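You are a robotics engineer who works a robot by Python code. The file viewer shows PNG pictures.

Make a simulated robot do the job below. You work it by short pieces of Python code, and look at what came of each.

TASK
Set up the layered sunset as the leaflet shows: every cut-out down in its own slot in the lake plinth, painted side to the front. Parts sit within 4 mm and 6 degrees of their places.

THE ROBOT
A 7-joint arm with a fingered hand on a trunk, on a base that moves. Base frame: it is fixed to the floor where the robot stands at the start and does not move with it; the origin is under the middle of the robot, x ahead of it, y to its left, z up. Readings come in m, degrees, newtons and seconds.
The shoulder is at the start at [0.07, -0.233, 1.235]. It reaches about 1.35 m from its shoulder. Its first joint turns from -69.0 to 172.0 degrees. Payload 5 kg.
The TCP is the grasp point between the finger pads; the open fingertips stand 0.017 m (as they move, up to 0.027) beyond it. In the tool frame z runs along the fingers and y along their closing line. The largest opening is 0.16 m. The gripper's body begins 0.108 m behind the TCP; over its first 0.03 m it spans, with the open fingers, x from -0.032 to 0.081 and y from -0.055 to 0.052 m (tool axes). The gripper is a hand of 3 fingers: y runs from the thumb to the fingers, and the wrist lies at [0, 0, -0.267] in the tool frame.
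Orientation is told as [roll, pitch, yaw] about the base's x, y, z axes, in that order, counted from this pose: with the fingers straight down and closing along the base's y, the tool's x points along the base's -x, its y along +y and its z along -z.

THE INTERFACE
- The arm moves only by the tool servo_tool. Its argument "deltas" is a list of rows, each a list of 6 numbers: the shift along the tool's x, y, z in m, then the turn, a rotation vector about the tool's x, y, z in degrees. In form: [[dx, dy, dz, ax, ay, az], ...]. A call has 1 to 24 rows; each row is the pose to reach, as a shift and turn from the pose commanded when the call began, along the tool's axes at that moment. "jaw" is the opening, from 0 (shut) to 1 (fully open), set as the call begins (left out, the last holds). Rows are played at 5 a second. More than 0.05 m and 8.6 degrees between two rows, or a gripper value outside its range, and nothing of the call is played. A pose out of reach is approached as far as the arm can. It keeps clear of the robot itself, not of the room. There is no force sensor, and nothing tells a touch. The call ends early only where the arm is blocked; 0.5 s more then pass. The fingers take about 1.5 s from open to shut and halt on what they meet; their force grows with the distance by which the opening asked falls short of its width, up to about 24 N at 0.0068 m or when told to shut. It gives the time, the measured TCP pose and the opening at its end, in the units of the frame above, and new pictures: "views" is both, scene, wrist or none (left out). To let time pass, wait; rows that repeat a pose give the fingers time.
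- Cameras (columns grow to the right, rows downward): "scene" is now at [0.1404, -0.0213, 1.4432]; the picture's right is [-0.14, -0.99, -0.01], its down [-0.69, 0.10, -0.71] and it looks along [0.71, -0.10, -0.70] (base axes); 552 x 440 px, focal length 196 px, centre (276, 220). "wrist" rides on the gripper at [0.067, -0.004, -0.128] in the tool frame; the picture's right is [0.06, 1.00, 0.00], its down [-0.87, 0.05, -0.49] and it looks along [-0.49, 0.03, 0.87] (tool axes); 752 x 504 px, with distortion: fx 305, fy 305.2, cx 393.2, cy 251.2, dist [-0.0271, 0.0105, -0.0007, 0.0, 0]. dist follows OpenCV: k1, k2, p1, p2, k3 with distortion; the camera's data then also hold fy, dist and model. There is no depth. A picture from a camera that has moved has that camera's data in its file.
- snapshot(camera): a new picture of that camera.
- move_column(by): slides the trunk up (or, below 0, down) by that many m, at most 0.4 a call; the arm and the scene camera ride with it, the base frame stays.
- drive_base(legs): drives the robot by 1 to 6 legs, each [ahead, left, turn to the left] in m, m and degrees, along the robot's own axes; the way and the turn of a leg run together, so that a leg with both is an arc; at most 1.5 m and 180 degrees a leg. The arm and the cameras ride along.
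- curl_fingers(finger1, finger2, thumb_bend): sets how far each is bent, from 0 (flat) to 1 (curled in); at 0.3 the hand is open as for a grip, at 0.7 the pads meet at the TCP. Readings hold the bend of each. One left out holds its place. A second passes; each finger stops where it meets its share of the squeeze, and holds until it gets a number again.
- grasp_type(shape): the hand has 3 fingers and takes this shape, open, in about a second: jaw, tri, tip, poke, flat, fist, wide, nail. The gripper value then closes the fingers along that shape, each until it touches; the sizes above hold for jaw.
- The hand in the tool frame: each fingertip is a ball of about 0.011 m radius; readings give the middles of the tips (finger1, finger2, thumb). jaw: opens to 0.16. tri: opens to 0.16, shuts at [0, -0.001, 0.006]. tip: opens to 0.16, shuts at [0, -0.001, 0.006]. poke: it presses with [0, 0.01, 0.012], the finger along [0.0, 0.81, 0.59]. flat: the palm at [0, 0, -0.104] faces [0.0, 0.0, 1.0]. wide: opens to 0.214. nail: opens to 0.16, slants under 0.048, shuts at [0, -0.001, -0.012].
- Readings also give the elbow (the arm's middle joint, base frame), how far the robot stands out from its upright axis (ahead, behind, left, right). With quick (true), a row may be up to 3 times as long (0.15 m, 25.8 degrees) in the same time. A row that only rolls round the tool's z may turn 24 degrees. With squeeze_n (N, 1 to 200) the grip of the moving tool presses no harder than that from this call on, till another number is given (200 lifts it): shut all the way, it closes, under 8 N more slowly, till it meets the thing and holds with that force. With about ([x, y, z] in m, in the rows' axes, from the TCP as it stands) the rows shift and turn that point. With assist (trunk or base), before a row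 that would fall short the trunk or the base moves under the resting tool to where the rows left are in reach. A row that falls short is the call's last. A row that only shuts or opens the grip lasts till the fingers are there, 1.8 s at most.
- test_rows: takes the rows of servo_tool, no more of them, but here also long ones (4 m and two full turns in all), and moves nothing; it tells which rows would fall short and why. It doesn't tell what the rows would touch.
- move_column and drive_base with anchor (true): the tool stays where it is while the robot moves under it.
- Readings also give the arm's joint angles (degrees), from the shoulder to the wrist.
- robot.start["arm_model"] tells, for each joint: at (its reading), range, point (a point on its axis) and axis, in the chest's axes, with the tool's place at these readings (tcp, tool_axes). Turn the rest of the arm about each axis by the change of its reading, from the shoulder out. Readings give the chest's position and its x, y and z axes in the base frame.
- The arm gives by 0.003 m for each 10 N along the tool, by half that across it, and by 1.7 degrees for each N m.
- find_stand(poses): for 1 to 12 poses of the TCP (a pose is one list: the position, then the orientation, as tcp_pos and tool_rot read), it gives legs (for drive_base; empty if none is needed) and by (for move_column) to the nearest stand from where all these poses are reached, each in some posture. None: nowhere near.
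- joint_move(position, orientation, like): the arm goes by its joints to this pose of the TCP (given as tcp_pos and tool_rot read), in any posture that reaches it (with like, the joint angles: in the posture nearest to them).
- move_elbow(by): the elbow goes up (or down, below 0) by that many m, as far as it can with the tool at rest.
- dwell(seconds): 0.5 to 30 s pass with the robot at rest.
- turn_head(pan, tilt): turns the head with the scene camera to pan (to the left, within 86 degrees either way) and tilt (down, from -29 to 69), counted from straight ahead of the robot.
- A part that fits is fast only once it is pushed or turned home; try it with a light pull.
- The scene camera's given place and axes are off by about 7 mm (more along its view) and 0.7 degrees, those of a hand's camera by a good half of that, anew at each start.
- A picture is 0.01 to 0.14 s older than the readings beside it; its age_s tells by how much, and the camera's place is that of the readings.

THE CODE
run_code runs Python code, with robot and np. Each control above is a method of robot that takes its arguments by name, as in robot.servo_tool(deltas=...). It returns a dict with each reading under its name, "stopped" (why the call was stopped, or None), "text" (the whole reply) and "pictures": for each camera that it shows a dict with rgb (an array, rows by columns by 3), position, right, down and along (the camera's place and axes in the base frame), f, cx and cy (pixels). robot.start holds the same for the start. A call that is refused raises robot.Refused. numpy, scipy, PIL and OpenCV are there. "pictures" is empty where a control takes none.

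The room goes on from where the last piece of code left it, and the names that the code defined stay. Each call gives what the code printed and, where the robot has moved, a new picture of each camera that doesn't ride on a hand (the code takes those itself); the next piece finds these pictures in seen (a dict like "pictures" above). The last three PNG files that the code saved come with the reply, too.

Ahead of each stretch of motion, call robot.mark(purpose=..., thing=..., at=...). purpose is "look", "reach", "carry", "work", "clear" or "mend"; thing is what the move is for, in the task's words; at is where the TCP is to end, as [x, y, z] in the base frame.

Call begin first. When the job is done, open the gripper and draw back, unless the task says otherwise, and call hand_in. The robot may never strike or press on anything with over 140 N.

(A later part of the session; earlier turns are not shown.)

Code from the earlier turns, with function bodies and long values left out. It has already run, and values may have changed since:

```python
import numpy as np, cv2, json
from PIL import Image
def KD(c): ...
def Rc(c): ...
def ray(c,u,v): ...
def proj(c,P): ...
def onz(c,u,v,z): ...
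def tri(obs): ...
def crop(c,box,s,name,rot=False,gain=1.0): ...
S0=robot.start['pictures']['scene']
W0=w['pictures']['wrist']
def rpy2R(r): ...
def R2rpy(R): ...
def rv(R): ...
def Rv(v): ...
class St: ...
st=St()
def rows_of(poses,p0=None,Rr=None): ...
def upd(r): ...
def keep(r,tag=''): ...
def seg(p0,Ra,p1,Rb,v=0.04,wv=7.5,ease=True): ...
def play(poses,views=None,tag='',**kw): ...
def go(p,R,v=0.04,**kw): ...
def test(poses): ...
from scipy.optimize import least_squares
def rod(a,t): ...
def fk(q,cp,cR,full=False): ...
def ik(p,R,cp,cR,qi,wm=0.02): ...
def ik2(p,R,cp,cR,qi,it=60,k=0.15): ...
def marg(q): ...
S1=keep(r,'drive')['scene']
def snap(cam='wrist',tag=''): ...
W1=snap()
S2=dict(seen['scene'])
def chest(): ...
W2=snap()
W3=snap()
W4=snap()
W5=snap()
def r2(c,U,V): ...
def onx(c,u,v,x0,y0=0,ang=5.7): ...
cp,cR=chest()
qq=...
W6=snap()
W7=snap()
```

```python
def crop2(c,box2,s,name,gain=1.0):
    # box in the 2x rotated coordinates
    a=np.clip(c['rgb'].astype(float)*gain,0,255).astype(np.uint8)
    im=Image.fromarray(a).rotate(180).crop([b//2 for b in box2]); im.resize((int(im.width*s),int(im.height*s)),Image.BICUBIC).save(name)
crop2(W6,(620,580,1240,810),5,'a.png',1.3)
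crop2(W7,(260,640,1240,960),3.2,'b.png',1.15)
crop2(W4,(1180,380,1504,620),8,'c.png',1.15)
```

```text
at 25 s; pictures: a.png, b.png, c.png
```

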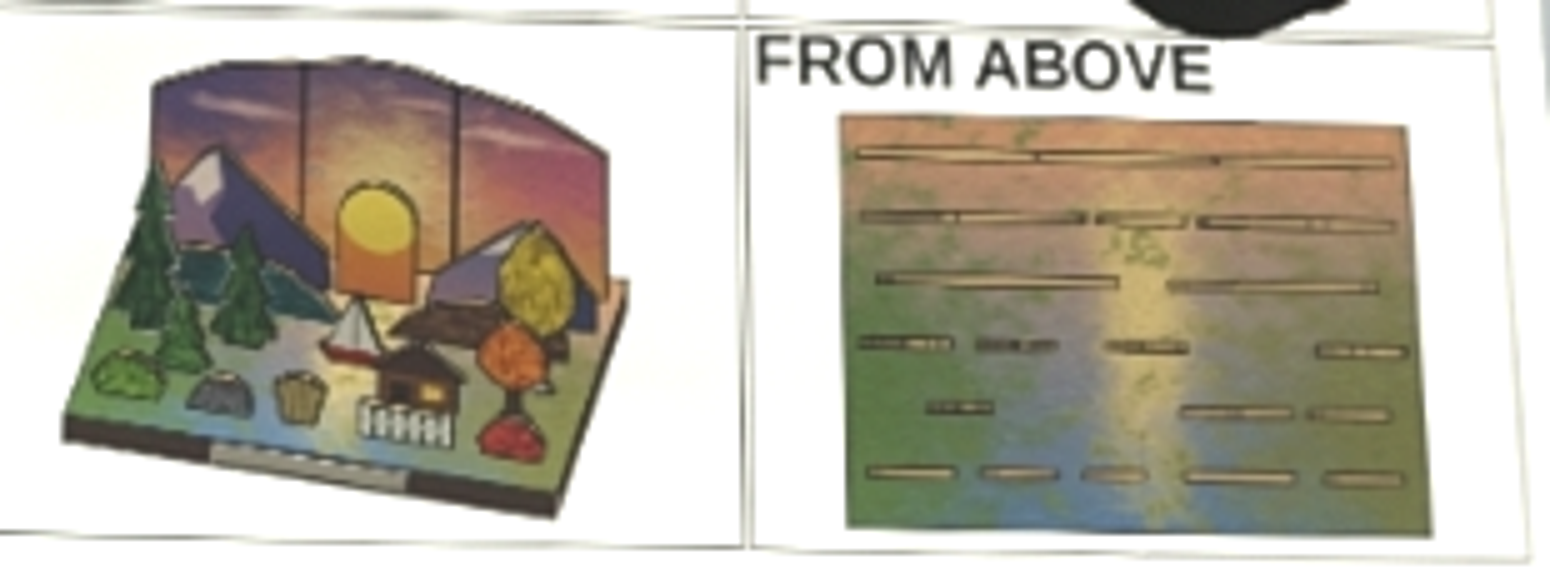

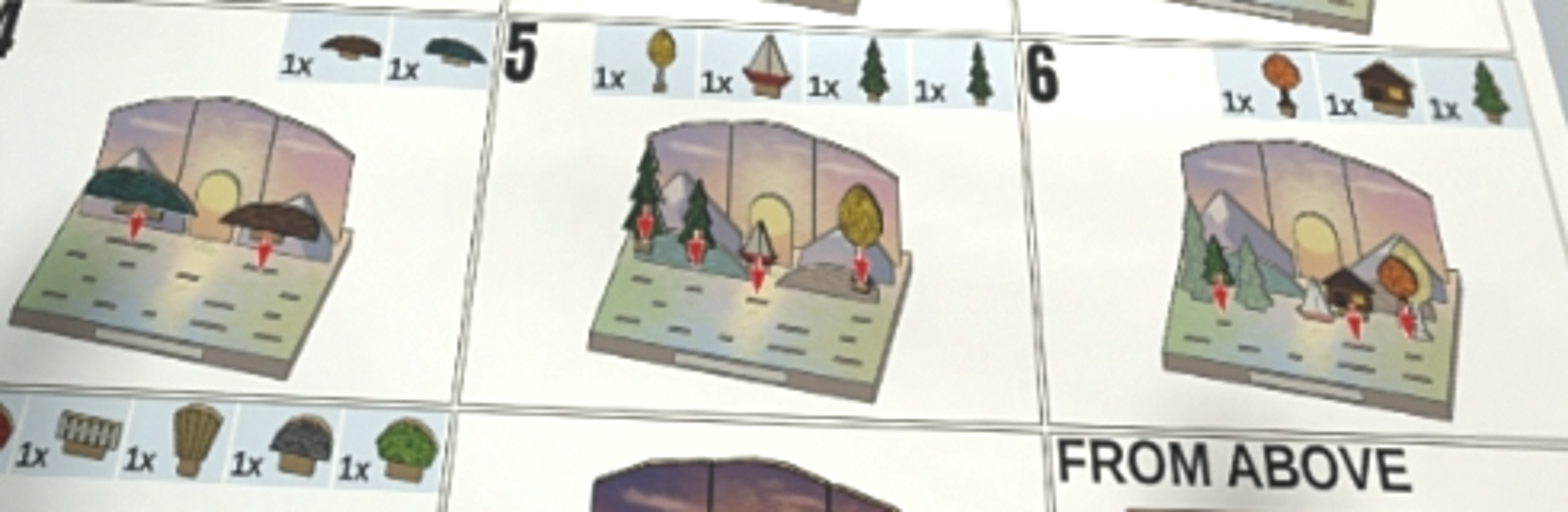

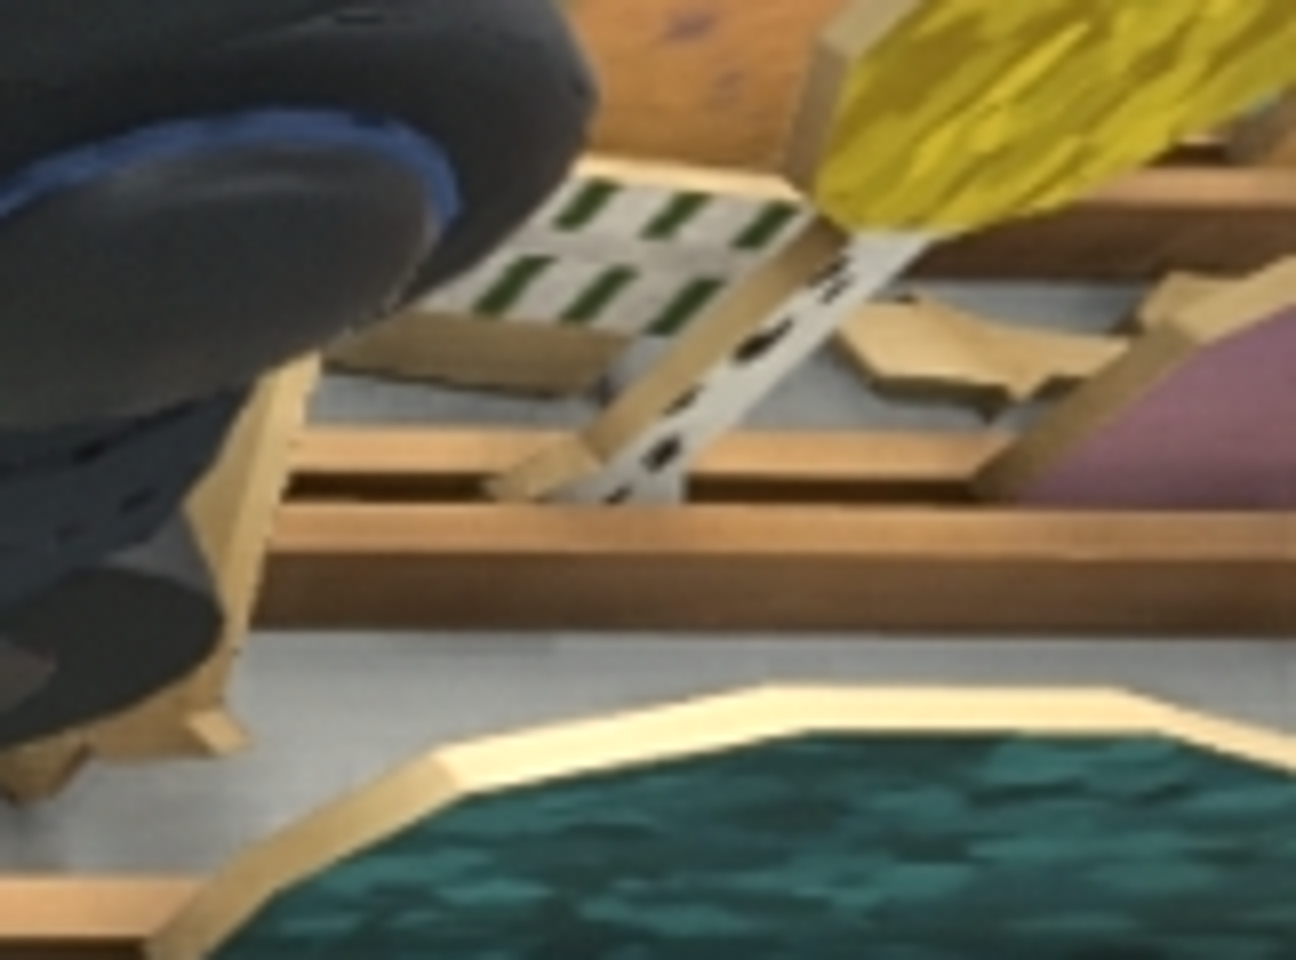

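```python
from scipy.ndimage import map_coordinates, gaussian_filter
def rectify(c,z,xr,yr,res=0.0005,O=np.zeros(3),A=np.eye(3),gain=1.0):
    xs=np.arange(xr[1],xr[0],-res);ys=np.arange(yr[1],yr[0],-res)
    X,Y=np.meshgrid(xs,ys,indexing='ij')
    P=np.stack([X,Y,np.full_like(X,z)],-1).reshape(-1,3)@A.T+O
    uv=fproj(c,P).reshape(X.shape+(2,)).astype(np.float32)
    return np.clip(cv2.remap(c['rgb'],uv[...,0],uv[...,1],cv2.INTER_CUBIC).astype(float)*gain,0,255).astype(np.uint8)
def fproj(c,P):
    Q=(np.atleast_2d(P)-c['position'])@Rc(c)
    z=np.maximum(Q[:,2],1e-3);x=Q[:,0]/z;y=Q[:,1]/z
    D=c.get('dist',np.zeros(5));r2_=np.minimum(x*x+y*y,4);k=1+D[0]*r2_+D[1]*r2_**2
    xd=x*k+2*D[2]*x*y+D[3]*(r2_+2*x*x);yd=y*k+D[2]*(r2_+2*y*y)+2*D[3]*x*y
    return np.stack([c['f']*xd+c['cx'],c.get('fy',c['f'])*yd+c['cy']],-1)
def darkquads(c,thr=60):
    g=c['rgb'].max(2)
    n,lab,stt,cen=cv2.connectedComponentsWithStats((g<thr).astype(np.uint8))
    out=[]
    for i in range(1,n):
        if 20<stt[i,4]<1500:
            ys,xs=np.nonzero(lab==i)
            P=np.array([onz(c,u,v,0.876) for u,v in zip(xs[::2],ys[::2])])
            m=P.mean(0)
            if 0.45<m[0]<0.76 and 0<m[1]<0.42: out.append((np.round(m,4),round(np.ptp(P[:,1]),4),round(np.ptp(P[:,0]),4)))
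    return out
for c in (W3,W4,W5):
    print(c['id'])
    for o in darkquads(c,90): print(o)
Image.fromarray(np.hstack([rectify(c,0.876,(0.44,0.79),(-0.02,0.44),0.0006) for c in (W4,W5)])).save('a.png')
for c in (W2,W3,W4,W5,W6,W7): print(c['tR'].T@(c['position']-c['tp']), rv(c['tR'].T@Rc(c)))
```

```text
6
(array([0.5327, 0.0392, 0.876 ]), np.float64(0.0357), np.float64(0.009))
(array([0.5714, 0.0527, 0.876 ]), np.float64(0.0202), np.float64(0.0077))
(array([0.6121, 0.0476, 0.876 ]), np.float64(0.0237), np.float64(0.0076))
(array([0.6457, 0.1061, 0.876 ]), np.float64(0.0434), np.float64(0.0096))
(array([0.6872, 0.0943, 0.876 ]), np.float64(0.0494), np.float64(0.0095))
(array([0.6758, 0.1955, 0.876 ]), np.float64(0.0263), np.float64(0.0061))
(array([0.7146, 0.2078, 0.876 ]), np.float64(0.0713), np.float64(0.0103))
7
(array([0.5359, 0.0405, 0.876 ]), np.float64(0.0368), np.float64(0.0101))
(array([0.5267, 0.1222, 0.876 ]), np.float64(0.0491), np.float64(0.0117))
(array([0.5179, 0.203 , 0.876 ]), np.float64(0.0165), np.float64(0.0075))
(array([0.5111, 0.2647, 0.876 ]), np.float64(0.0285), np.float64(0.0089))
(array([0.5064, 0.3195, 0.876 ]), np.float64(0.0047), np.float64(0.0054))
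(array([0.5745, 0.0528, 0.876 ]), np.float64(0.021), np.float64(0.0082))
(array([0.5664, 0.1267, 0.876 ]), np.float64(0.04), np.float64(0.0101))
(array([0.5468, 0.3067, 0.876 ]), np.float64(0.0166), np.float64(0.0077))
(array([0.6156, 0.047 , 0.876 ]), np.float64(0.0243), np.float64(0.0077))
(array([0.5998, 0.1877, 0.876 ]), np.float64(0.0271), np.float64(0.0075))
(array([0.5903, 0.273 , 0.876 ]), np.float64(0.0205), np.float64(0.0076))
(array([0.5823, 0.3447, 0.876 ]), np.float64(0.0239), np.float64(0.0087))
(array([0.6493, 0.1058, 0.876 ]), np.float64(0.043), np.float64(0.0103))
(array([0.629 , 0.2869, 0.876 ]), np.float64(0.0671), np.float64(0.0125))
(array([0.6906, 0.0948, 0.876 ]), np.float64(0.0519), np.float64(0.01))
(array([0.6792, 0.1969, 0.876 ]), np.float64(0.0309), np.float64(0.0087))
(array([0.7316, 0.088 , 0.876 ]), np.float64(0.0743), np.float64(0.0123))
(array([0.7179, 0.2088, 0.876 ]), np.float64(0.0748), np.float64(0.0122))
8
(array([0.6195, 0.0449, 0.876 ]), np.float64(0.0244), np.float64(0.0089))
(array([0.6033, 0.1872, 0.876 ]), np.float64(0.0278), np.float64(0.0085))
(array([0.5936, 0.2735, 0.876 ]), np.float64(0.0209), np.float64(0.0076))
(array([0.5854, 0.3454, 0.876 ]), np.float64(0.0251), np.float64(0.0088))
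(array([0.6534, 0.1042, 0.876 ]), np.float64(0.0449), np.float64(0.011))
(array([0.6326, 0.2875, 0.876 ]), np.float64(0.0679), np.float64(0.0128))
(array([0.6954, 0.0922, 0.876 ]), np.float64(0.0521), np.float64(0.0104))
(array([0.6836, 0.1969, 0.876 ]), np.float64(0.0317), np.float64(0.0088))
(array([0.6707, 0.3057, 0.876 ]), np.float64(0.0597), np.float64(0.0119))
(array([0.7366, 0.0872, 0.876 ]), np.float64(0.0755), np.float64(0.0121))
(array([0.7225, 0.2089, 0.876 ]), np.float64(0.0754), np.float64(0.0122))
(array([0.7087, 0.3286, 0.876 ]), np.float64(0.0759), np.float64(0.013))
[ 0.0658 -0.0043 -0.1287] [-23.7121 -22.3206  84.3374]
[ 0.0675 -0.0044 -0.1286] [-23.7843 -22.1487  84.3603]
[ 0.0675 -0.0036 -0.1273] [-23.6284 -22.4003  84.418 ]
[ 0.0658 -0.0041 -0.129 ] [-23.5454 -22.1003  84.2113]
[ 0.0664 -0.0035 -0.1288] [-23.6417 -22.0452  84.3677]
[ 0.0661 -0.0058 -0.1285] [-23.5832 -22.1746  84.3018]
at 25 s; pictures: a.png
```

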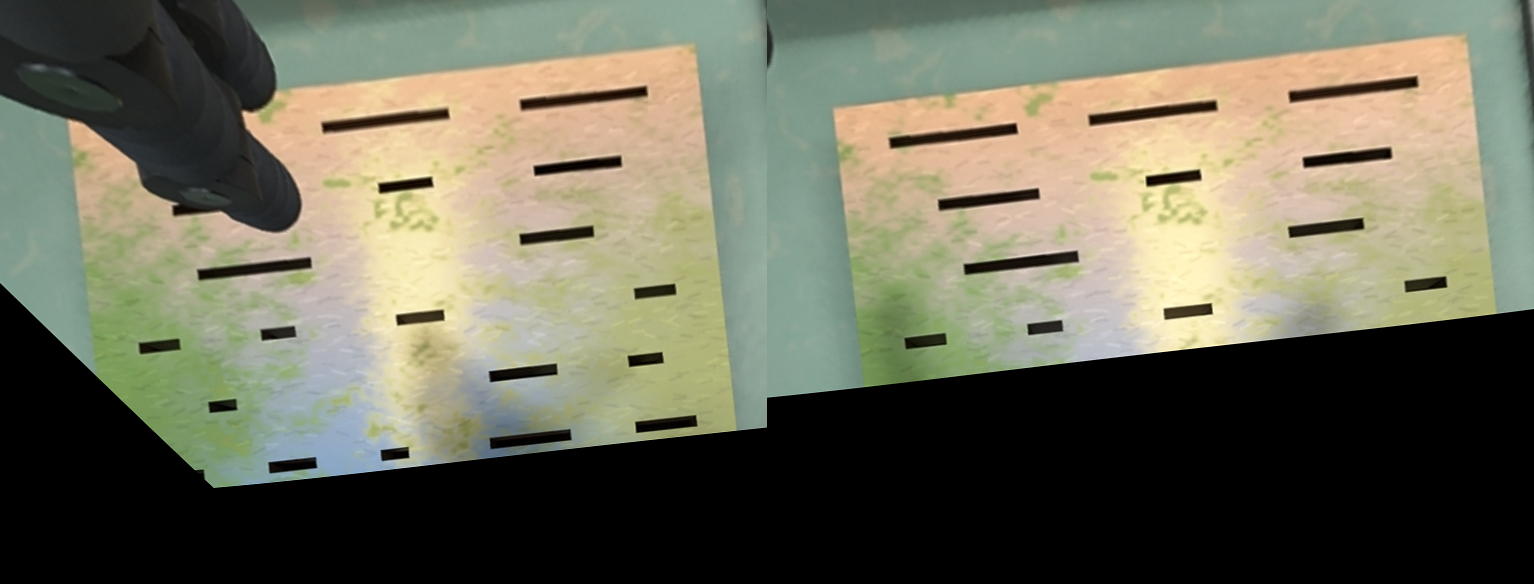

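```python
CT=dict(W7);CT['position']=np.array([0.0666,-0.0041,-0.1286]);M=np.mean([c['tR'].T@Rc(c) for c in (W0,W1,W2,W3,W4,W5,W6,W7)],0)
CT['right'],CT['down'],CT['along']=M.T
def onplane(c,u,v,p0,n):
    d=ray(c,u,v);return c['position']+d*((np.array(p0)-c['position'])@n)/(d@n)
for n,U,V,x in [('f1 pip',245,471,0.028),('f1 pip out',149,440,0.028),('f1 dip',310,570,0.026),('f1 dip out',250,552,0.026),('f1 tip',372,570,0.015),('f2 tip',412,468,-0.015),('th ip1',1220,445,0.015),('th out',1328,400,0.015),('th dip',1165,550,0.012),('th dip out',1236,535,0.012),('th tip',1100,555,0)]:
    print(n,onplane(*r2(CT,U,V),[x,0,0],np.array([1.,0,0])))
a=W7['rgb'].copy()
im=cv2.resize(np.clip(a*1.8,0,255).astype(np.uint8),None,fx=2,fy=2,interpolation=cv2.INTER_CUBIC)
for t in st.last['fingertips']:
    uv=fproj(CT,np.array(t))[0];d=np.linalg.norm(np.array(t)-CT['position'])
    th=np.linspace(0,2*np.pi,40);dd=(np.array(t)-CT['position'])/d;e1=np.cross(dd,[1,0,0]);e1/=np.linalg.norm(e1);e2=np.cross(dd,e1)
    pts=fproj(CT,np.array(t)+0.011*(np.outer(np.cos(th),e1)+np.outer(np.sin(th),e2)))
    cv2.polylines(im,[np.round((pts+.5)*2-.5).astype(np.int32)],True,(255,0,0),1)
Image.fromarray(im).rotate(180).save('a.png')
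```

```text
f1 pip [ 0.028   0.06   -0.0622]
f1 pip out [ 0.028   0.0679 -0.0685]
f1 dip [ 0.026   0.0756 -0.0229]
f1 dip out [ 0.026   0.0826 -0.03  ]
f1 tip [0.015  0.0805 0.0033]
f2 tip [-0.015   0.0812  0.0055]
th ip1 [ 0.015  -0.0696 -0.0613]
th out [ 0.015  -0.0755 -0.0714]
th dip [ 0.012  -0.0868 -0.0237]
th dip out [ 0.012  -0.0949 -0.0312]
th tip [ 0.     -0.0923  0.0038]
at 25 s; pictures: a.png
```

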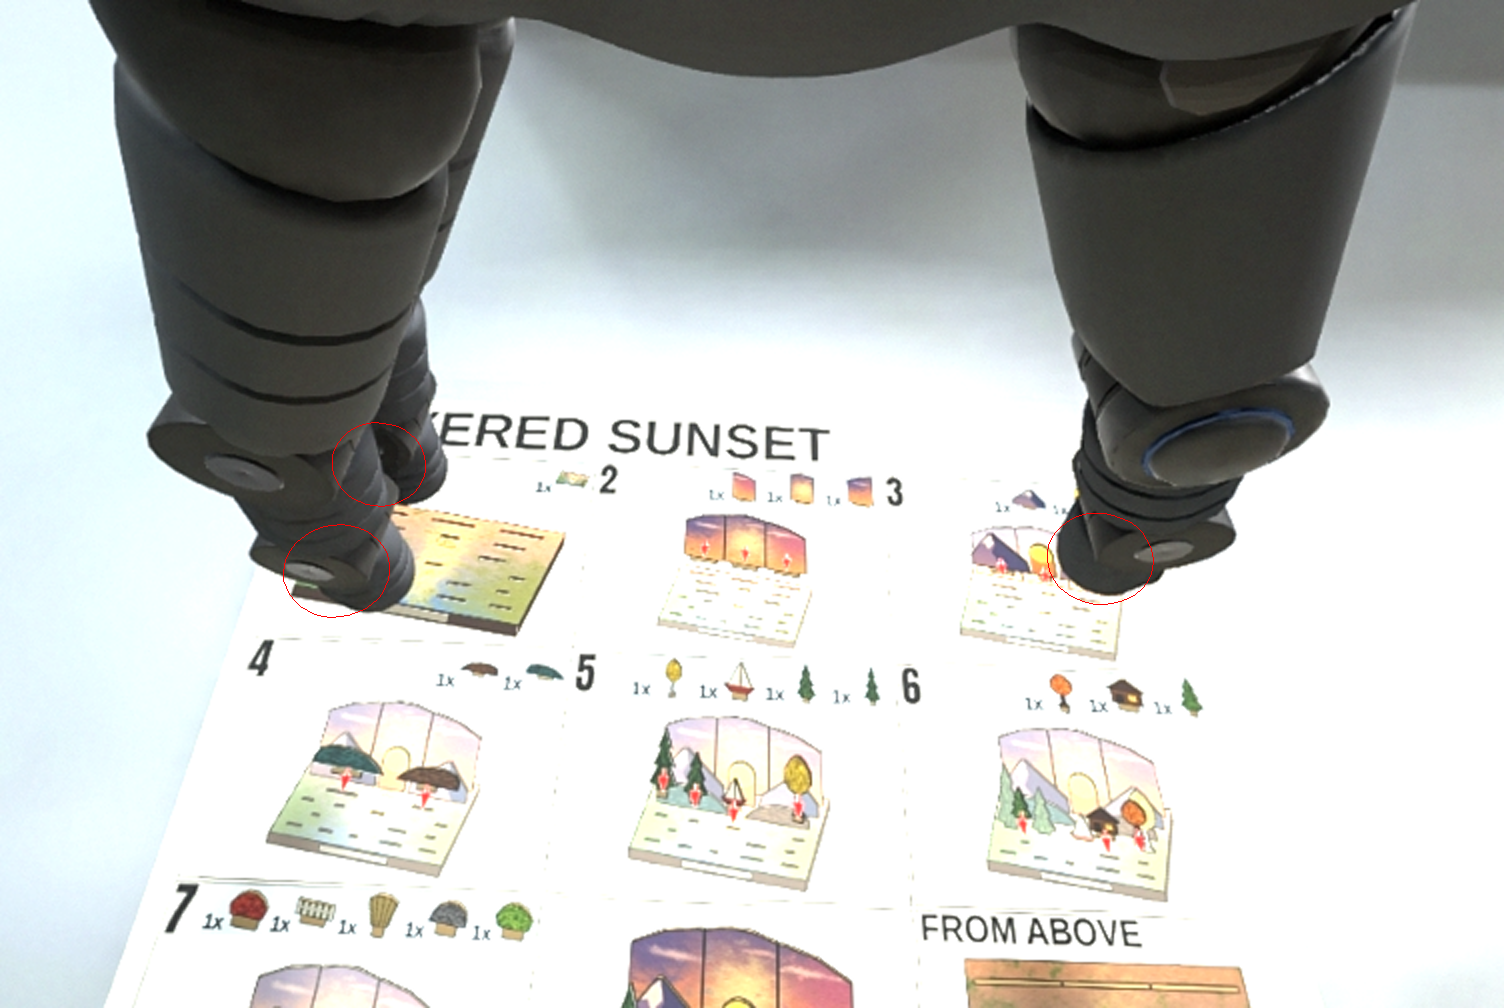

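```python
def path(wps,p0=None,Ra=None,acc=0.016):
    # wps: list of (p,R,blend radius,step per row)
    P=[st.p if p0 is None else p0]+[np.array(w[0],float) for w in wps];Rs=[st.R if Ra is None else Ra]+[w[1] for w in wps]
    bl=[0]+[w[2] for w in wps];vs=[w[3] for w in wps];n=len(wps)
    A=[rv(Rs[i].T@Rs[i+1]) for i in range(n)]
    Ls=[max(np.linalg.norm(P[i+1]-P[i]),np.linalg.norm(A[i])/7.6*0.042,1e-6) for i in range(n)]
    def at(i,t): return P[i]+(P[i+1]-P[i])*t,Rs[i]@Rv(A[i]*t)
    def mix(a,b,t): return a[0]+(b[0]-a[0])*t,a[1]@Rv(rv(a[1].T@b[1])*t)
    D=[];V=[]
    for i in range(n):
        t0=min(bl[i]/Ls[i],0.5) if i>0 else 0;t1=1-min(bl[i+1]/Ls[i],0.5) if i<n-1 else 1
        for t in np.linspace(t0,t1,25): D.append(at(i,t));V.append(vs[i])
        if i<n-1 and bl[i+1]>0:
            a=at(i,t1);b=(P[i+1],Rs[i+1]);c=at(i+1,min(bl[i+1]/Ls[i+1],0.5))
            for t in np.linspace(0,1,25)[1:-1]: D.append(mix(mix(a,b,t),mix(b,c,t),t));V.append(vs[i]+(vs[i+1]-vs[i])*t)
    ds=np.array([max(np.linalg.norm(D[k+1][0]-D[k][0]),np.linalg.norm(rv(D[k][1].T@D[k+1][1]))/7.6*0.042,1e-9) for k in range(len(D)-1)])
    V=np.minimum(np.array(V,float),0.045);V[0]=min(V[0],0.008);V[-1]=min(V[-1],0.006)
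    for k in range(1,len(V)): V[k]=min(V[k],np.sqrt(V[k-1]**2+2*acc*ds[k-1]))
    for k in range(len(V)-2,-1,-1): V[k]=min(V[k],np.sqrt(V[k+1]**2+2*acc*ds[k]))
    T=np.r_[0,np.cumsum(ds/((V[1:]+V[:-1])/2))];N=max(1,int(np.ceil(T[-1])))
    out=[]
    for t in np.arange(1,N+1)*T[-1]/N:
        k=min(np.searchsorted(T,t)-1,len(ds)-1);k=max(k,0)
        out.append(mix(D[k],D[k+1],min(1,(t-T[k])/(T[k+1]-T[k]))))
    out[-1]=(P[-1],Rs[-1])
    return out
RW=rpy2R([0,0,96.5])
pp=path([([0.68,0.22,1.16],rpy2R([0,-25,25]),0.08,0.042),([0.66,0.10,1.06],RW,0,0.042)])
print(len(pp),test(pp))
robot.mark(purpose='reach',thing='left sky panel',at=[0.66,0.10,1.06])
play(pp,jaw=0.2)
print(st.last['text'])
W8=snap()
crop(W8,(0,0,752,504),2,'a.png',rot=True,gain=1.2)
```

```text
17 every row is in reach
fingertips at the last pose, as now bent (base frame): [[0.572, 0.075, 1.054], [0.569, 0.105, 1.054], [0.751, 0.11, 1.055]]
t 29.3 p [0.6618 0.098  1.059 ] err mm [ 1.8 -2.  -1. ] deg [0.1  0.01 0.1 ] w 0.0318
clock: 29.3
tcp_pos: [0.6618, 0.098, 1.059]
tool_rot: [0.0, -0.1, 96.6]
gripper_width: 0.0318
shape: jaw
bend: [0.62, 0.62, 0.62]
fingertips: [[0.0149, 0.0272, 0.0055], [-0.0148, 0.0271, 0.0057], [0.0006, -0.0282, 0.0054]]
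joint angles: [108.0, 23.3, -127.5, 114.6, -56.2, 3.0, -9.7]
elbow: [0.5794, -0.2428, 1.6579]
joints allow a turn about the tool's z of: [180.0, -160.0]
trunk travel left (down, up): [-0.907, 0.033]
robot x, y, heading: [-0.001, 0.1803, -0.0]
stands out: [0.743, 0.28, 0.28, 0.525]
chest position: [0.0071, 0.1758, 1.5142]
chest axes: [[1.0, 0.0015, -0.0048], [-0.0015, 1.0, 0.0029], [0.0048, -0.0029, 1.0]]
head pan, tilt: [-8.0, 44.4]
at 29 s; pictures: scene, a.png
```

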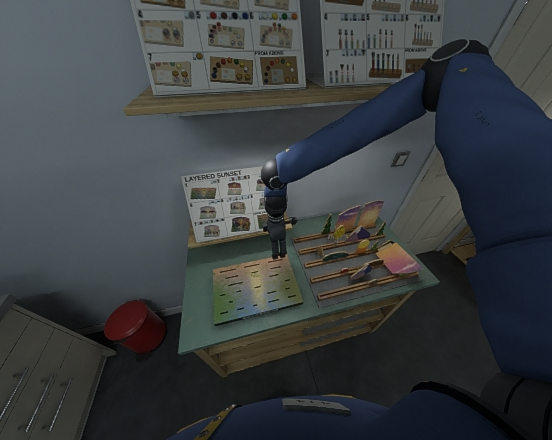

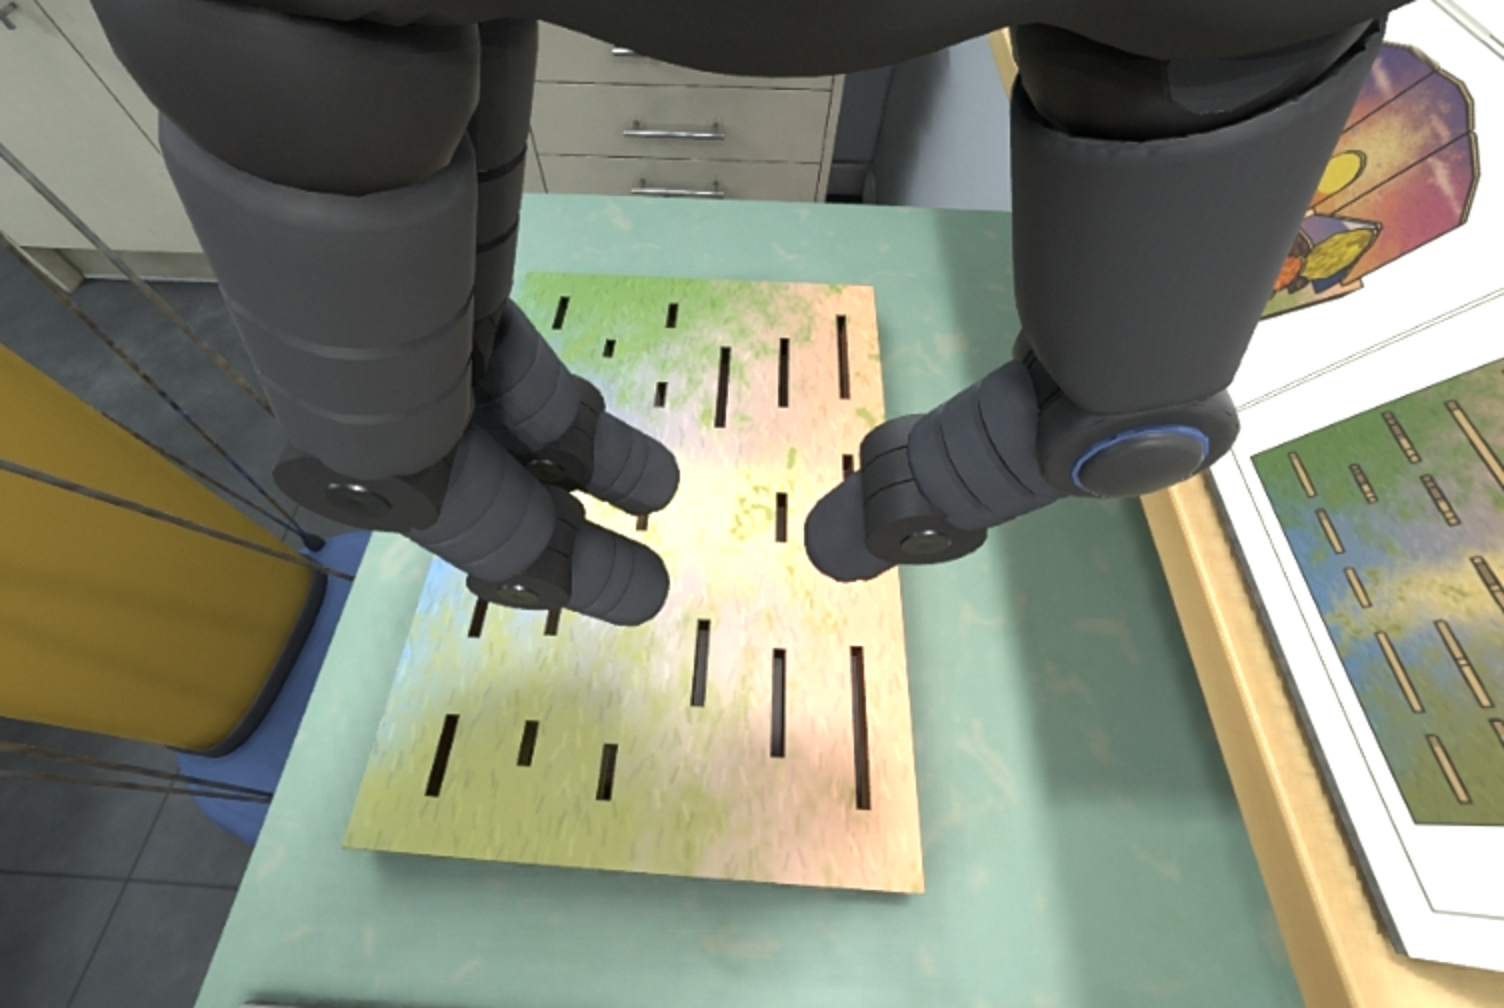

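```python
CT['position']=np.array([0.0666,0.0,-0.1286])
for n,U,V,x in [('f1 pip',352,495,0.028),('f1 pip out',274,470,0.028),('f1 dip',518,590,0.025),('f1 dip out',468,580,0.025),('f1 tip',628,582,0.015),('f2 tip',642,478,-0.015),('th ip1',1142,457,0.015),('th out',1238,420,0.015),('th dip',928,540,0.011),('th dip out',986,535,0.011),('th tip',846,542,0)]:
    print(n,onplane(*r2(CT,U,V),[x,0,0],np.array([1.,0,0])))
robot.mark(purpose='look',thing='offset pinch for the cut-outs',at=[0.66,0.10,1.06])
r=robot.curl_fingers(finger1=0.8,finger2=0.8,thumb_bend=0.55);upd(r);print(r['text'])
W9=snap()
crop(W9,(0,0,752,504),2,'a.png',rot=True,gain=1.2)
```

```text
f1 pip [ 0.028   0.0523 -0.0573]
f1 pip out [ 0.028   0.0598 -0.0629]
f1 dip [ 0.025   0.0416 -0.0164]
f1 dip out [ 0.025   0.0503 -0.0202]
f1 tip [0.015  0.0234 0.001 ]
f2 tip [-0.015   0.0242  0.0044]
th ip1 [ 0.015  -0.0572 -0.0575]
th out [ 0.015  -0.064  -0.0667]
th dip [ 0.011  -0.0385 -0.0204]
th dip out [ 0.011  -0.0486 -0.0239]
th tip [ 0.     -0.0273  0.0044]
clock: 30.4
tcp_pos: [0.6617, 0.098, 1.059]
tool_rot: [0.0, -0.1, 96.6]
gripper_width: 0.0248
shape: fingers
bend: [0.79, 0.79, 0.55]
fingertips: [[0.0144, -0.0074, -0.009], [-0.0149, -0.0079, -0.009], [0.0001, -0.0415, 0.0056]]
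joint angles: [108.0, 23.3, -127.5, 114.6, -56.2, 3.0, -9.7]
elbow: [0.5794, -0.2428, 1.6579]
trunk travel left (down, up): [-0.907, 0.033]
robot x, y, heading: [-0.001, 0.1803, -0.0]
stands out: [0.751, 0.28, 0.28, 0.525]
chest position: [0.007, 0.1757, 1.5142]
chest axes: [[1.0, 0.0015, -0.0048], [-0.0015, 1.0, 0.003], [0.0048, -0.003, 1.0]]
head pan, tilt: [-8.0, 44.4]
at 30 s; pictures: scene, a.png
```

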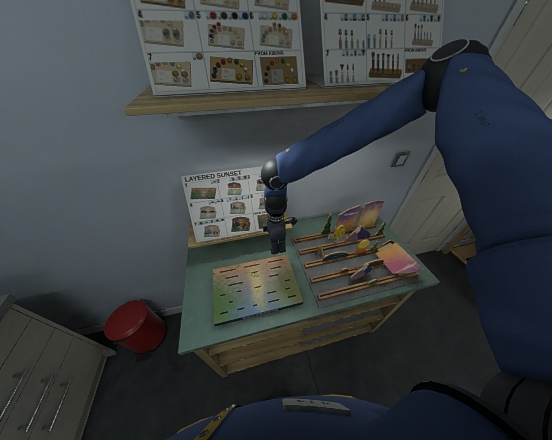

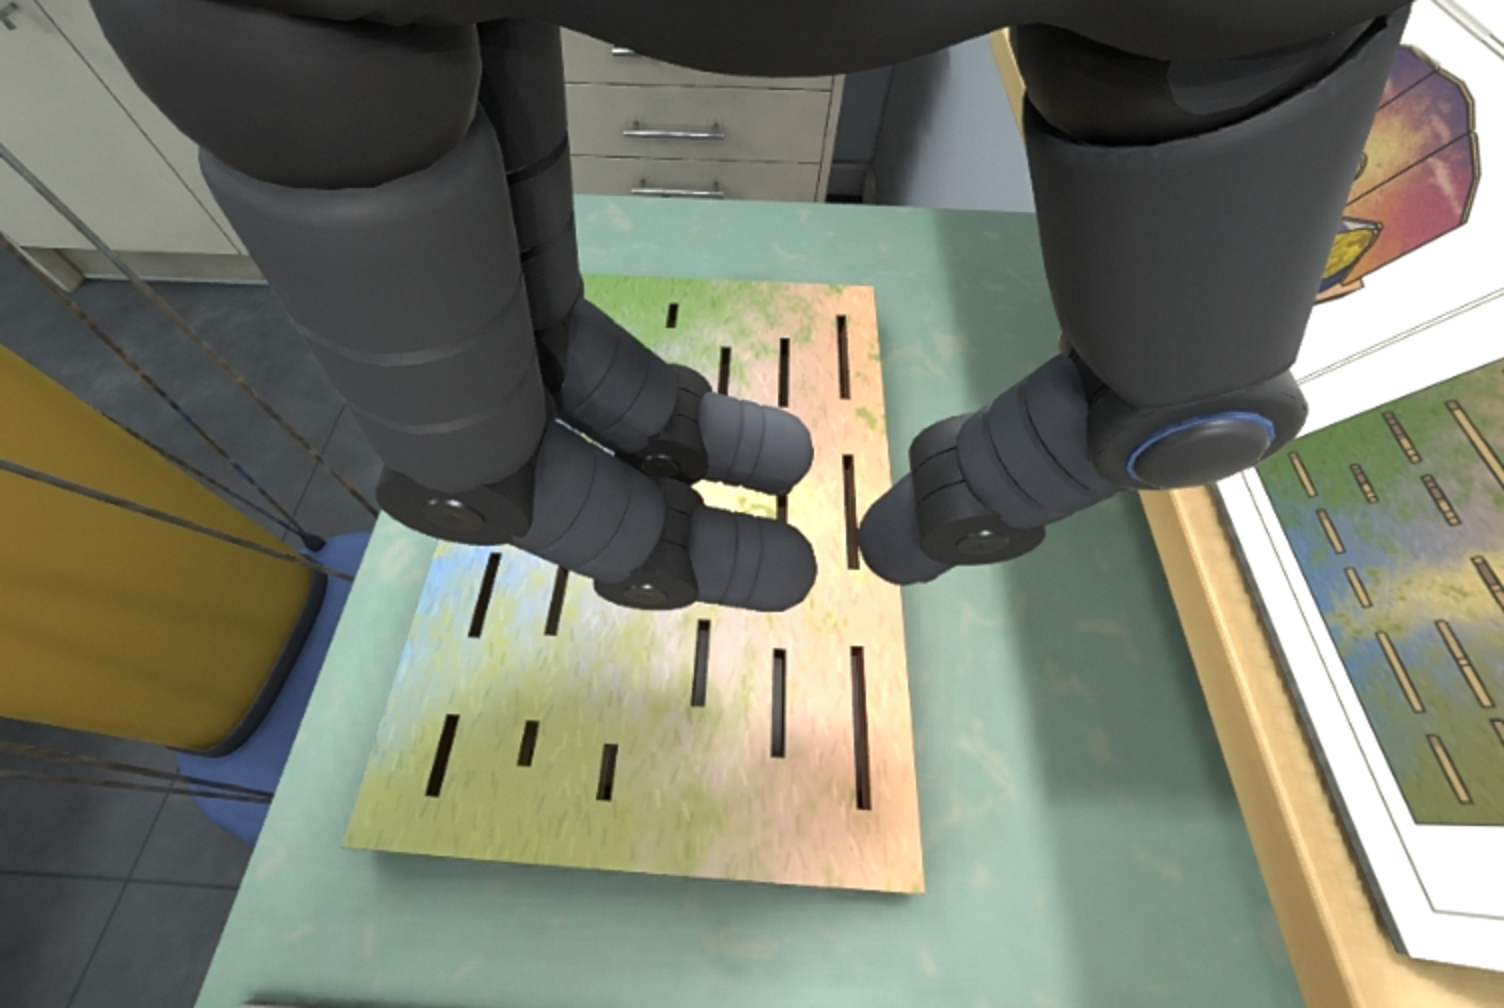

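```python
for n,U,V,x in [('f1 pip',452,510,0.028),('f1 dip',645,591,0.025),('f1 tip',770,566,0.015),('f2 tip',772,450,-0.015),('th ip1',1202,447,0.015),('th dip',984,540,0.011),('th tip',902,545,0)]:
    print(n,onplane(*r2(CT,U,V),[x,0,0],np.array([1.,0,0])))
for c in (W8,W9): print(c['tR'].T@(c['position']-c['tp']), rv(c['tR'].T@Rc(c)),c['position'])
def Rz(a): return Rv([0,0,a])
# slots: name,row,rough world centre,length
SL0=[('skyL',0,(0.704,0.328),.076),('skyM',0,(0.718,0.209),.076),('skyR',0,(0.7316,0.088),.076),
('mtL',1,(0.666,0.305),.06),('sun',1,(0.679,0.197),.032),('mtR',1,(0.6906,0.095),.052),
('hillL',2,(0.629,0.287),.068),('hillR',2,(0.649,0.106),.044),
('firT',3,(0.582,0.345),.024),('firM',3,(0.590,0.273),.02),('boat',3,(0.600,0.188),.028),('birch',3,(0.6156,0.047),.024),
('firS',4,(0.547,0.307),.016),('cabin',4,(0.566,0.127),.04),('maple',4,(0.5745,0.053),.02),
('bushG',5,(0.504,0.335),.032),('rock',5,(0.511,0.265),.028),('reed',5,(0.518,0.203),.016),('fence',5,(0.527,0.122),.048),('bushR',5,(0.536,0.0405),.036)]
SN=[s[0] for s in SL0];SROW=np.array([s[1] for s in SL0])
O0=np.array([0.618,0.197,0.876]);A0=Rz(6.5)
loc=np.array([A0.T@(np.r_[s[2],0.876]-O0) for s in SL0]);print(loc)
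def gray(c):
    if 'g' not in c: c['g']=c['rgb'].astype(float).mean(2)
    return c['g']
def withpose(c,p,R,fs=1.0):
    d=dict(c);d['position']=p;d['right'],d['down'],d['along']=R.T;d['f']=305.0*fs;d['fy']=305.2*fs;return d
Image.fromarray(np.hstack([rectify(c,0,(-0.15,0.15),(-0.21,0.21),0.0006,O0,A0) for c in (W4,W8)])).save('a.png')
```

```text
f1 pip [ 0.028   0.0393 -0.0545]
f1 dip [ 0.025   0.0161 -0.0201]
f1 tip [ 0.015  -0.0079 -0.0125]
f2 tip [-0.015  -0.0079 -0.0112]
th ip1 [ 0.015  -0.0635 -0.0606]
th dip [ 0.011  -0.049  -0.0218]
th tip [ 0.     -0.0409  0.0044]
[ 0.0658 -0.0038 -0.1287] [-23.4711 -22.1728  84.3966] [0.6732 0.0329 1.1876]
[ 0.0658 -0.0038 -0.1286] [-23.4683 -22.1804  84.4046] [0.6731 0.0329 1.1875]
[[ 0.1003  0.1204  0.    ]
 [ 0.1007  0.0006  0.    ]
 [ 0.1005 -0.1212  0.    ]
 [ 0.0599  0.1019  0.    ]
 [ 0.0606 -0.0069  0.    ]
 [ 0.0606 -0.1096  0.    ]
 [ 0.0211  0.0882  0.    ]
 [ 0.0205 -0.0939  0.    ]
 [-0.019   0.1511  0.    ]
 [-0.0192  0.0787  0.    ]
 [-0.0189 -0.0069  0.    ]
 [-0.0194 -0.1488  0.    ]
 [-0.0581  0.1173  0.    ]
 [-0.0596 -0.0637  0.    ]
 [-0.0595 -0.1382  0.    ]
 [-0.0976  0.15    0.    ]
 [-0.0986  0.0797  0.    ]
 [-0.0987  0.0173  0.    ]
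 [-0.0989 -0.0642  0.    ]
 [-0.0992 -0.1462  0.    ]]
at 30 s; pictures: a.png
```

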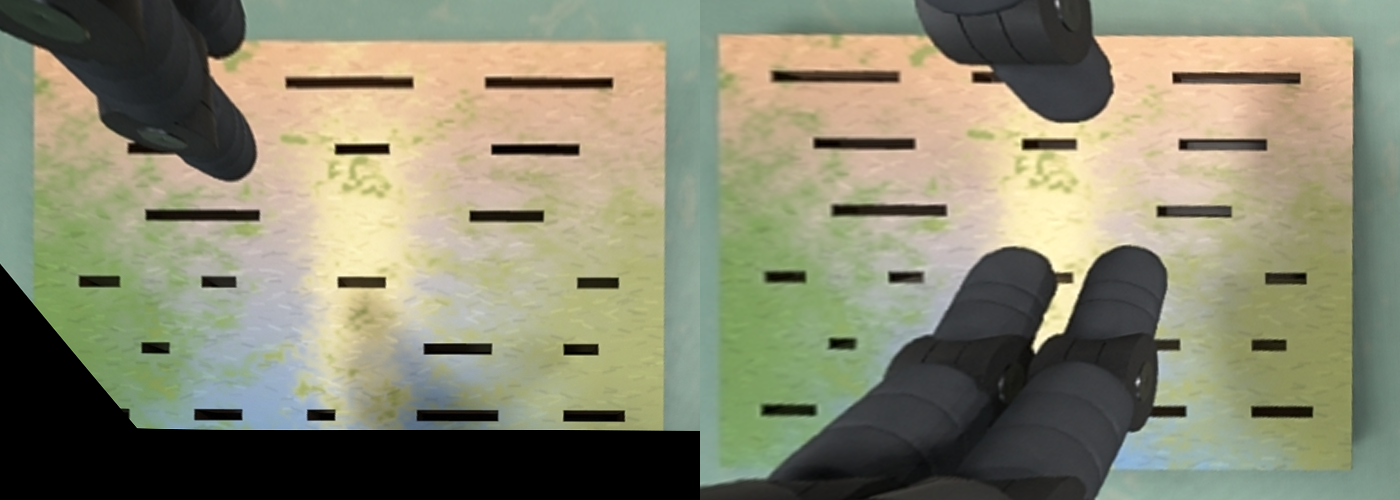

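```python
PM=dict(rx=np.array([.1,.06,.02,-.02,-.06,-.1]),cy=loc[:,1].copy(),L=np.array([s[3] for s in SL0]),w=0.0065)
def slot_samples(PM,which=None):
    # returns index arrays: slot, side(0:+x,1:-x,2:+y,3:-y), t in -1..1
    I=[]
    for i in (range(20) if which is None else which):
        n=max(3,int(PM['L'][i]/0.005))
        for t in np.linspace(-1,1,n)*(1-0.006/PM['L'][i]): I+= [(i,0,t),(i,1,t)]
        for t in (-0.3,0,0.3): I+=[(i,2,t),(i,3,t)]
    return np.array(I)
def slot_pts(PM,I):
    i=I[:,0].astype(int);s=I[:,1].astype(int);t=I[:,2]
    x=PM['rx'][SROW[i]]+np.where(s==0,1,np.where(s==1,-1,t))*PM['w']/2
    y=PM['cy'][i]+np.where(s==2,1,np.where(s==3,-1,t))*PM['L'][i]/2
    P=np.stack([x,y,0*x],1)
    N=np.array([[1,0,0],[-1,0,0],[0,1,0],[0,-1,0.]])[s];T=np.array([[0,1,0],[0,1,0],[1,0,0],[1,0,0.]])[s]
    return P,T,N
def edge_frame(c,P,T,N):
    uv=fproj(c,P);t=fproj(c,P+1e-4*T)-uv;t/=np.linalg.norm(t,axis=1)[:,None]+1e-12
    n=np.stack([-t[:,1],t[:,0]],1);sg=np.sign(((fproj(c,P+1e-4*N)-uv)*n).sum(1));return uv,n*sg[:,None]
def edge_meas(c,P,T,N,rng=2.5,minc=35,minout=95,img=None):
    uv,n=edge_frame(c,P,T,N);s=np.arange(-rng-1.5,rng+1.51,0.25)
    g=gray(c) if img is None else img
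    q=uv[:,None,:]+s[None,:,None]*n[:,None,:]
    pr=map_coordinates(g,[q[...,1],q[...,0]],order=1,mode='nearest')
    d=np.diff(pr,axis=1);sm=(s[1:]+s[:-1])/2
    ds=cv2.blur(d,(5,1));ds[:,np.abs(sm)>rng]=-1e9
    k=ds.argmax(1);off=np.zeros(len(P));ok=np.zeros(len(P),bool)
    for j in range(len(P)):
        a,b=max(k[j]-5,0),k[j]+6;wv=np.maximum(d[j,a:b],0)
        if wv.sum()<1:continue
        off[j]=(wv*sm[a:b]).sum()/wv.sum()
        ok[j]=wv.sum()>minc and pr[j,min(b,len(s)-1)]>minout and abs(off[j])<rng
    ok&=(uv[:,0]>5)&(uv[:,0]<746)&(uv[:,1]>4)&(uv[:,1]<499)&(((P-c['position'])@c['along'])>0.03)
    return uv+off[:,None]*n,n,ok
def hand_mask(c):
    # dark, unsaturated large regions
    a=c['rgb'].astype(int);m=((a.max(2)<105)&(a.max(2)-a.min(2)<22)).astype(np.uint8)
    m=cv2.morphologyEx(m,cv2.MORPH_OPEN,np.ones((13,13),np.uint8))
    return cv2.dilate(m,np.ones((9,9),np.uint8))>0
def unmasked(c,uv):
    if 'hm' not in c: c['hm']=hand_mask(c)
    u=np.clip(np.round(uv).astype(int),0,[751,503]);return ~c['hm'][u[:,1],u[:,0]]
def campose(c,x): # x: 3 mm, 3 deg in the camera frame
    R=Rc(c);return c['position']+R@x[:3]/1000,R@Rv(x[3:6])
def blobinit(c,cl):
    # cl: camera in plinth frame; best shift of slot mask
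    im=rectify(cl,0,(-0.15,0.15),(-0.21,0.21),0.001).astype(float).mean(2)
    mk=np.zeros(im.shape,np.float32)
    for i in range(20):
        r_=(0.15-PM['rx'][SROW[i]])/.001;c_=(0.21-PM['cy'][i])/.001
        cv2.rectangle(mk,(int(round(c_-PM['L'][i]/.002)),int(round(r_-3))),(int(round(c_+PM['L'][i]/.002)),int(round(r_+3))),1,-1)
    bh=cv2.morphologyEx(im.astype(np.float32),cv2.MORPH_BLACKHAT,np.ones((13,13),np.uint8))
    s=cv2.matchTemplate(np.pad(bh,12),mk,cv2.TM_CCORR);k=np.unravel_index(s.argmax(),s.shape)
    return np.array([k[0]-12,k[1]-12,0])*0.001
views=[W3,W4,W5,W8,W9]
CL=[]
for c in views:
    cl=withpose(c,A0.T@(c['position']-O0),A0.T@Rc(c));sh=blobinit(c,cl);print(sh);cl['position']=cl['position']+sh;CL.append(cl)
def unpackPM(x): return dict(rx=np.array([.1,.06,.02,-.02,-.06,-.1])+x[:6]/1000,cy=x[6:26]/1000,L=x[26:46]/1000,w=x[46]/1000)
xp=np.r_[np.zeros(6),PM['cy']*1000,PM['L']*1000,6.5];xp0=xp.copy()
xs=np.r_[xp,np.zeros(6*len(views)),0]
for it,rng in enumerate((4,3,2,1.5)):
    PM=unpackPM(xs);I=slot_samples(PM);P,T,N=slot_pts(PM,I);ms=[]
    for k,cl in enumerate(CL):
        cc=withpose(cl,*campose(cl,xs[47+6*k:53+6*k]),1+xs[-1]/100)
        m,n,ok=edge_meas(cc,P,T,N,rng);ok&=unmasked(views[k],m);ms.append((m,n,ok))
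    def f(x):
        P=slot_pts(unpackPM(x),I)[0];r=[]
        for k,cl in enumerate(CL):
            cc=withpose(cl,*campose(cl,x[47+6*k:53+6*k]),1+x[-1]/100);m,n,ok=ms[k]
            r.append(((fproj(cc,P[ok])-m[ok])*n[ok]).sum(1))
        return np.r_[np.concatenate(r),x[:6]*3,(x[6:46]-xp0[6:46])*0.02,(x[6]+x[8])*3,x[47:-1]*0.01,x[-1]*1]
    s=least_squares(f,xs,loss='soft_l1',f_scale=0.2);xs=s.x
    print([m[2].sum() for m in ms],np.median(np.abs(s.fun)),xs[-1])
PM=unpackPM(xs);print(PM);print(xs[47:-1].reshape(-1,6))
```

```text
[0.003 0.    0.   ]
[-0.001  0.     0.   ]
[-0.005  0.001  0.   ]
[-0.004 -0.008  0.   ]
[-0.004 -0.008  0.   ]
[np.int64(126), np.int64(313), np.int64(294), np.int64(329), np.int64(297)] 0.07345445924740238 0.24109507081193815
[np.int64(126), np.int64(315), np.int64(294), np.int64(332), np.int64(297)] 0.07117915697021399 0.22989540170153336
[np.int64(126), np.int64(315), np.int64(294), np.int64(332), np.int64(297)] 0.07244873112374414 0.22737094608049901
[np.int64(126), np.int64(315), np.int64(294), np.int64(332), np.int64(297)] 0.07165069270238011 0.23016077478673203
{'rx': array([ 0.1 ,  0.06,  0.02, -0.02, -0.06, -0.1 ]), 'cy': array([ 0.12  , -0.0001, -0.12  ,  0.1029, -0.008 , -0.1119,  0.088 ,
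       -0.0949,  0.1501,  0.078 , -0.0079, -0.1499,  0.1161, -0.0659,
       -0.14  ,  0.1482,  0.0782,  0.0168, -0.0659, -0.1479]), 'L': array([0.0766, 0.0766, 0.0766, 0.0606, 0.0326, 0.0526, 0.0686, 0.0446,
       0.0246, 0.0208, 0.0289, 0.0247, 0.0166, 0.041 , 0.0207, 0.0326,
       0.0287, 0.0157, 0.0488, 0.0367]), 'w': np.float64(0.006507496419688423)}
[[-2.8779 -0.6072 -0.2184 -0.1262  0.1632 -0.0717]
 [-2.2594  0.2947 -0.7337 -0.021   0.2381 -0.0867]
 [-3.1916 -0.4195  1.2411  0.0495  0.2957  0.2127]
 [-1.9291 -1.1842 -0.6132 -0.0951  0.2599 -0.0808]
 [-1.6918 -1.0224 -0.6458 -0.0749  0.2376 -0.0982]]
at 30 s; pictures: none, as the robot has not moved
```

```python
FS=1+xs[-1]/100
PM['rx']=np.array([.1,.06,.02,-.02,-.06,-.1])
PM['cy']=np.array([120,0,-120,103,-8,-112,88,-95,150,78,-8,-150,116,-66,-140,148,78,17,-66,-148])/1000
PM['L']=np.array([76,76,76,60,32,52,68,44,24,20,28,24,16,40,20,32,28,15,48,36])/1000+0.0006
PM['w']=0.0066
I_ALL=slot_samples(PM);PTN=slot_pts(PM,I_ALL)
def locP(c,cl,prior=(2.0,0.3),rngs=(4,2.5,1.5),mask=None,verbose=False):
    # refine camera pose cl (plinth frame) on slot edges
    P,T,N=PTN;x=np.zeros(6)
    for rng in rngs:
        cc=withpose(cl,*campose(cl,x),FS);m,n,ok=edge_meas(cc,P,T,N,rng);ok&=unmasked(c,m)
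        if mask is not None: ok&=mask
        def f(x):
            cc=withpose(cl,*campose(cl,x),FS)
            return np.r_[((fproj(cc,P[ok])-m[ok])*n[ok]).sum(1),x[:3]/prior[0]*0.2,x[3:]/prior[1]*0.2]
        s=least_squares(f,x,loss='cauchy',f_scale=0.25);x=s.x
    if verbose: print('loc n',ok.sum(),'med',round(np.median(np.abs(s.fun[:-6])),3),'x',np.round(x,2))
    return withpose(cl,*campose(cl,x),FS)
HE=[]
for k,cl in enumerate(CL):
    cc=locP(views[k],withpose(cl,*campose(cl,xs[47+6*k:53+6*k]),FS),prior=(20,3),verbose=True);HE.append((views[k],cc))
def solveHE(HE,verbose=True):
    def f(x):
        A=Rv([x[10],x[11],6.5+x[9]]);O=O0+x[6:9]/1000;r=[]
        for c,cc in HE:
            p,R=campose(c,x[:6]);r+=[(p-(O+A@cc['position']))*1000/0.6,rv(R.T@A@Rc(cc))/0.1]
        return np.r_[np.concatenate(r),x[:3]/4,x[3:6]/0.4,x[10:12]/0.05]
    s=least_squares(f,np.zeros(12));x=s.x
    if verbose: print(x,np.sqrt(np.diag(np.linalg.inv(s.jac.T@s.jac))));print(np.round(s.fun[:6*len(HE)].reshape(-1,6)*[.6,.6,.6,.1,.1,.1],2))
    return x[:6],O0+x[6:9]/1000,Rv([x[10],x[11],6.5+x[9]])
XH,OP,AP=solveHE(HE[:4]);print(OP)
print('cam in tool',np.array([0.0666,-0.0041,-0.1286])+M@XH[:3]/1000)
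crop2(W3,(560,380,900,740),6,'a.png',1.1)
crop2(W2,(320,580,640,760),8,'b.png',1.3)
crop2(W5,(1340,540,1504,770),8,'c.png',1.3)
```

```text
loc n 126 med 0.093 x [ 0.08 -0.01 -0.11 -0.02 -0.02 -0.02]
loc n 315 med 0.106 x [-0.14 -0.22 -0.01 -0.04  0.02  0.01]
loc n 294 med 0.112 x [-0.07  0.09  0.01  0.02  0.01 -0.  ]
loc n 332 med 0.078 x [ 0.25  0.05 -0.07  0.01 -0.04 -0.02]
loc n 297 med 0.073 x [ 0.17 -0.04 -0.07 -0.   -0.02 -0.02]
[ 5.3472 -0.6399 -4.4522 -0.0664 -0.2334  0.4753 -1.236   6.1758  2.8725
 -0.6915 -0.0074 -0.0306] [0.5773 2.1501 2.5333 0.0589 0.0957 0.1055 0.8419 0.6816 3.2396 0.1231
 0.0391 0.0418]
[[-0.09 -0.17  0.25 -0.1  -0.07 -0.04]
 [-0.27 -0.12 -0.82 -0.01 -0.   -0.07]
 [ 0.46  0.09 -0.02  0.12 -0.03  0.13]
 [-0.1   0.19  0.6  -0.01  0.09  0.01]]
[0.6168 0.2032 0.8789]
cam in tool [ 0.0697  0.0011 -0.1322]
at 30 s; pictures: a.png, b.png, c.png
```

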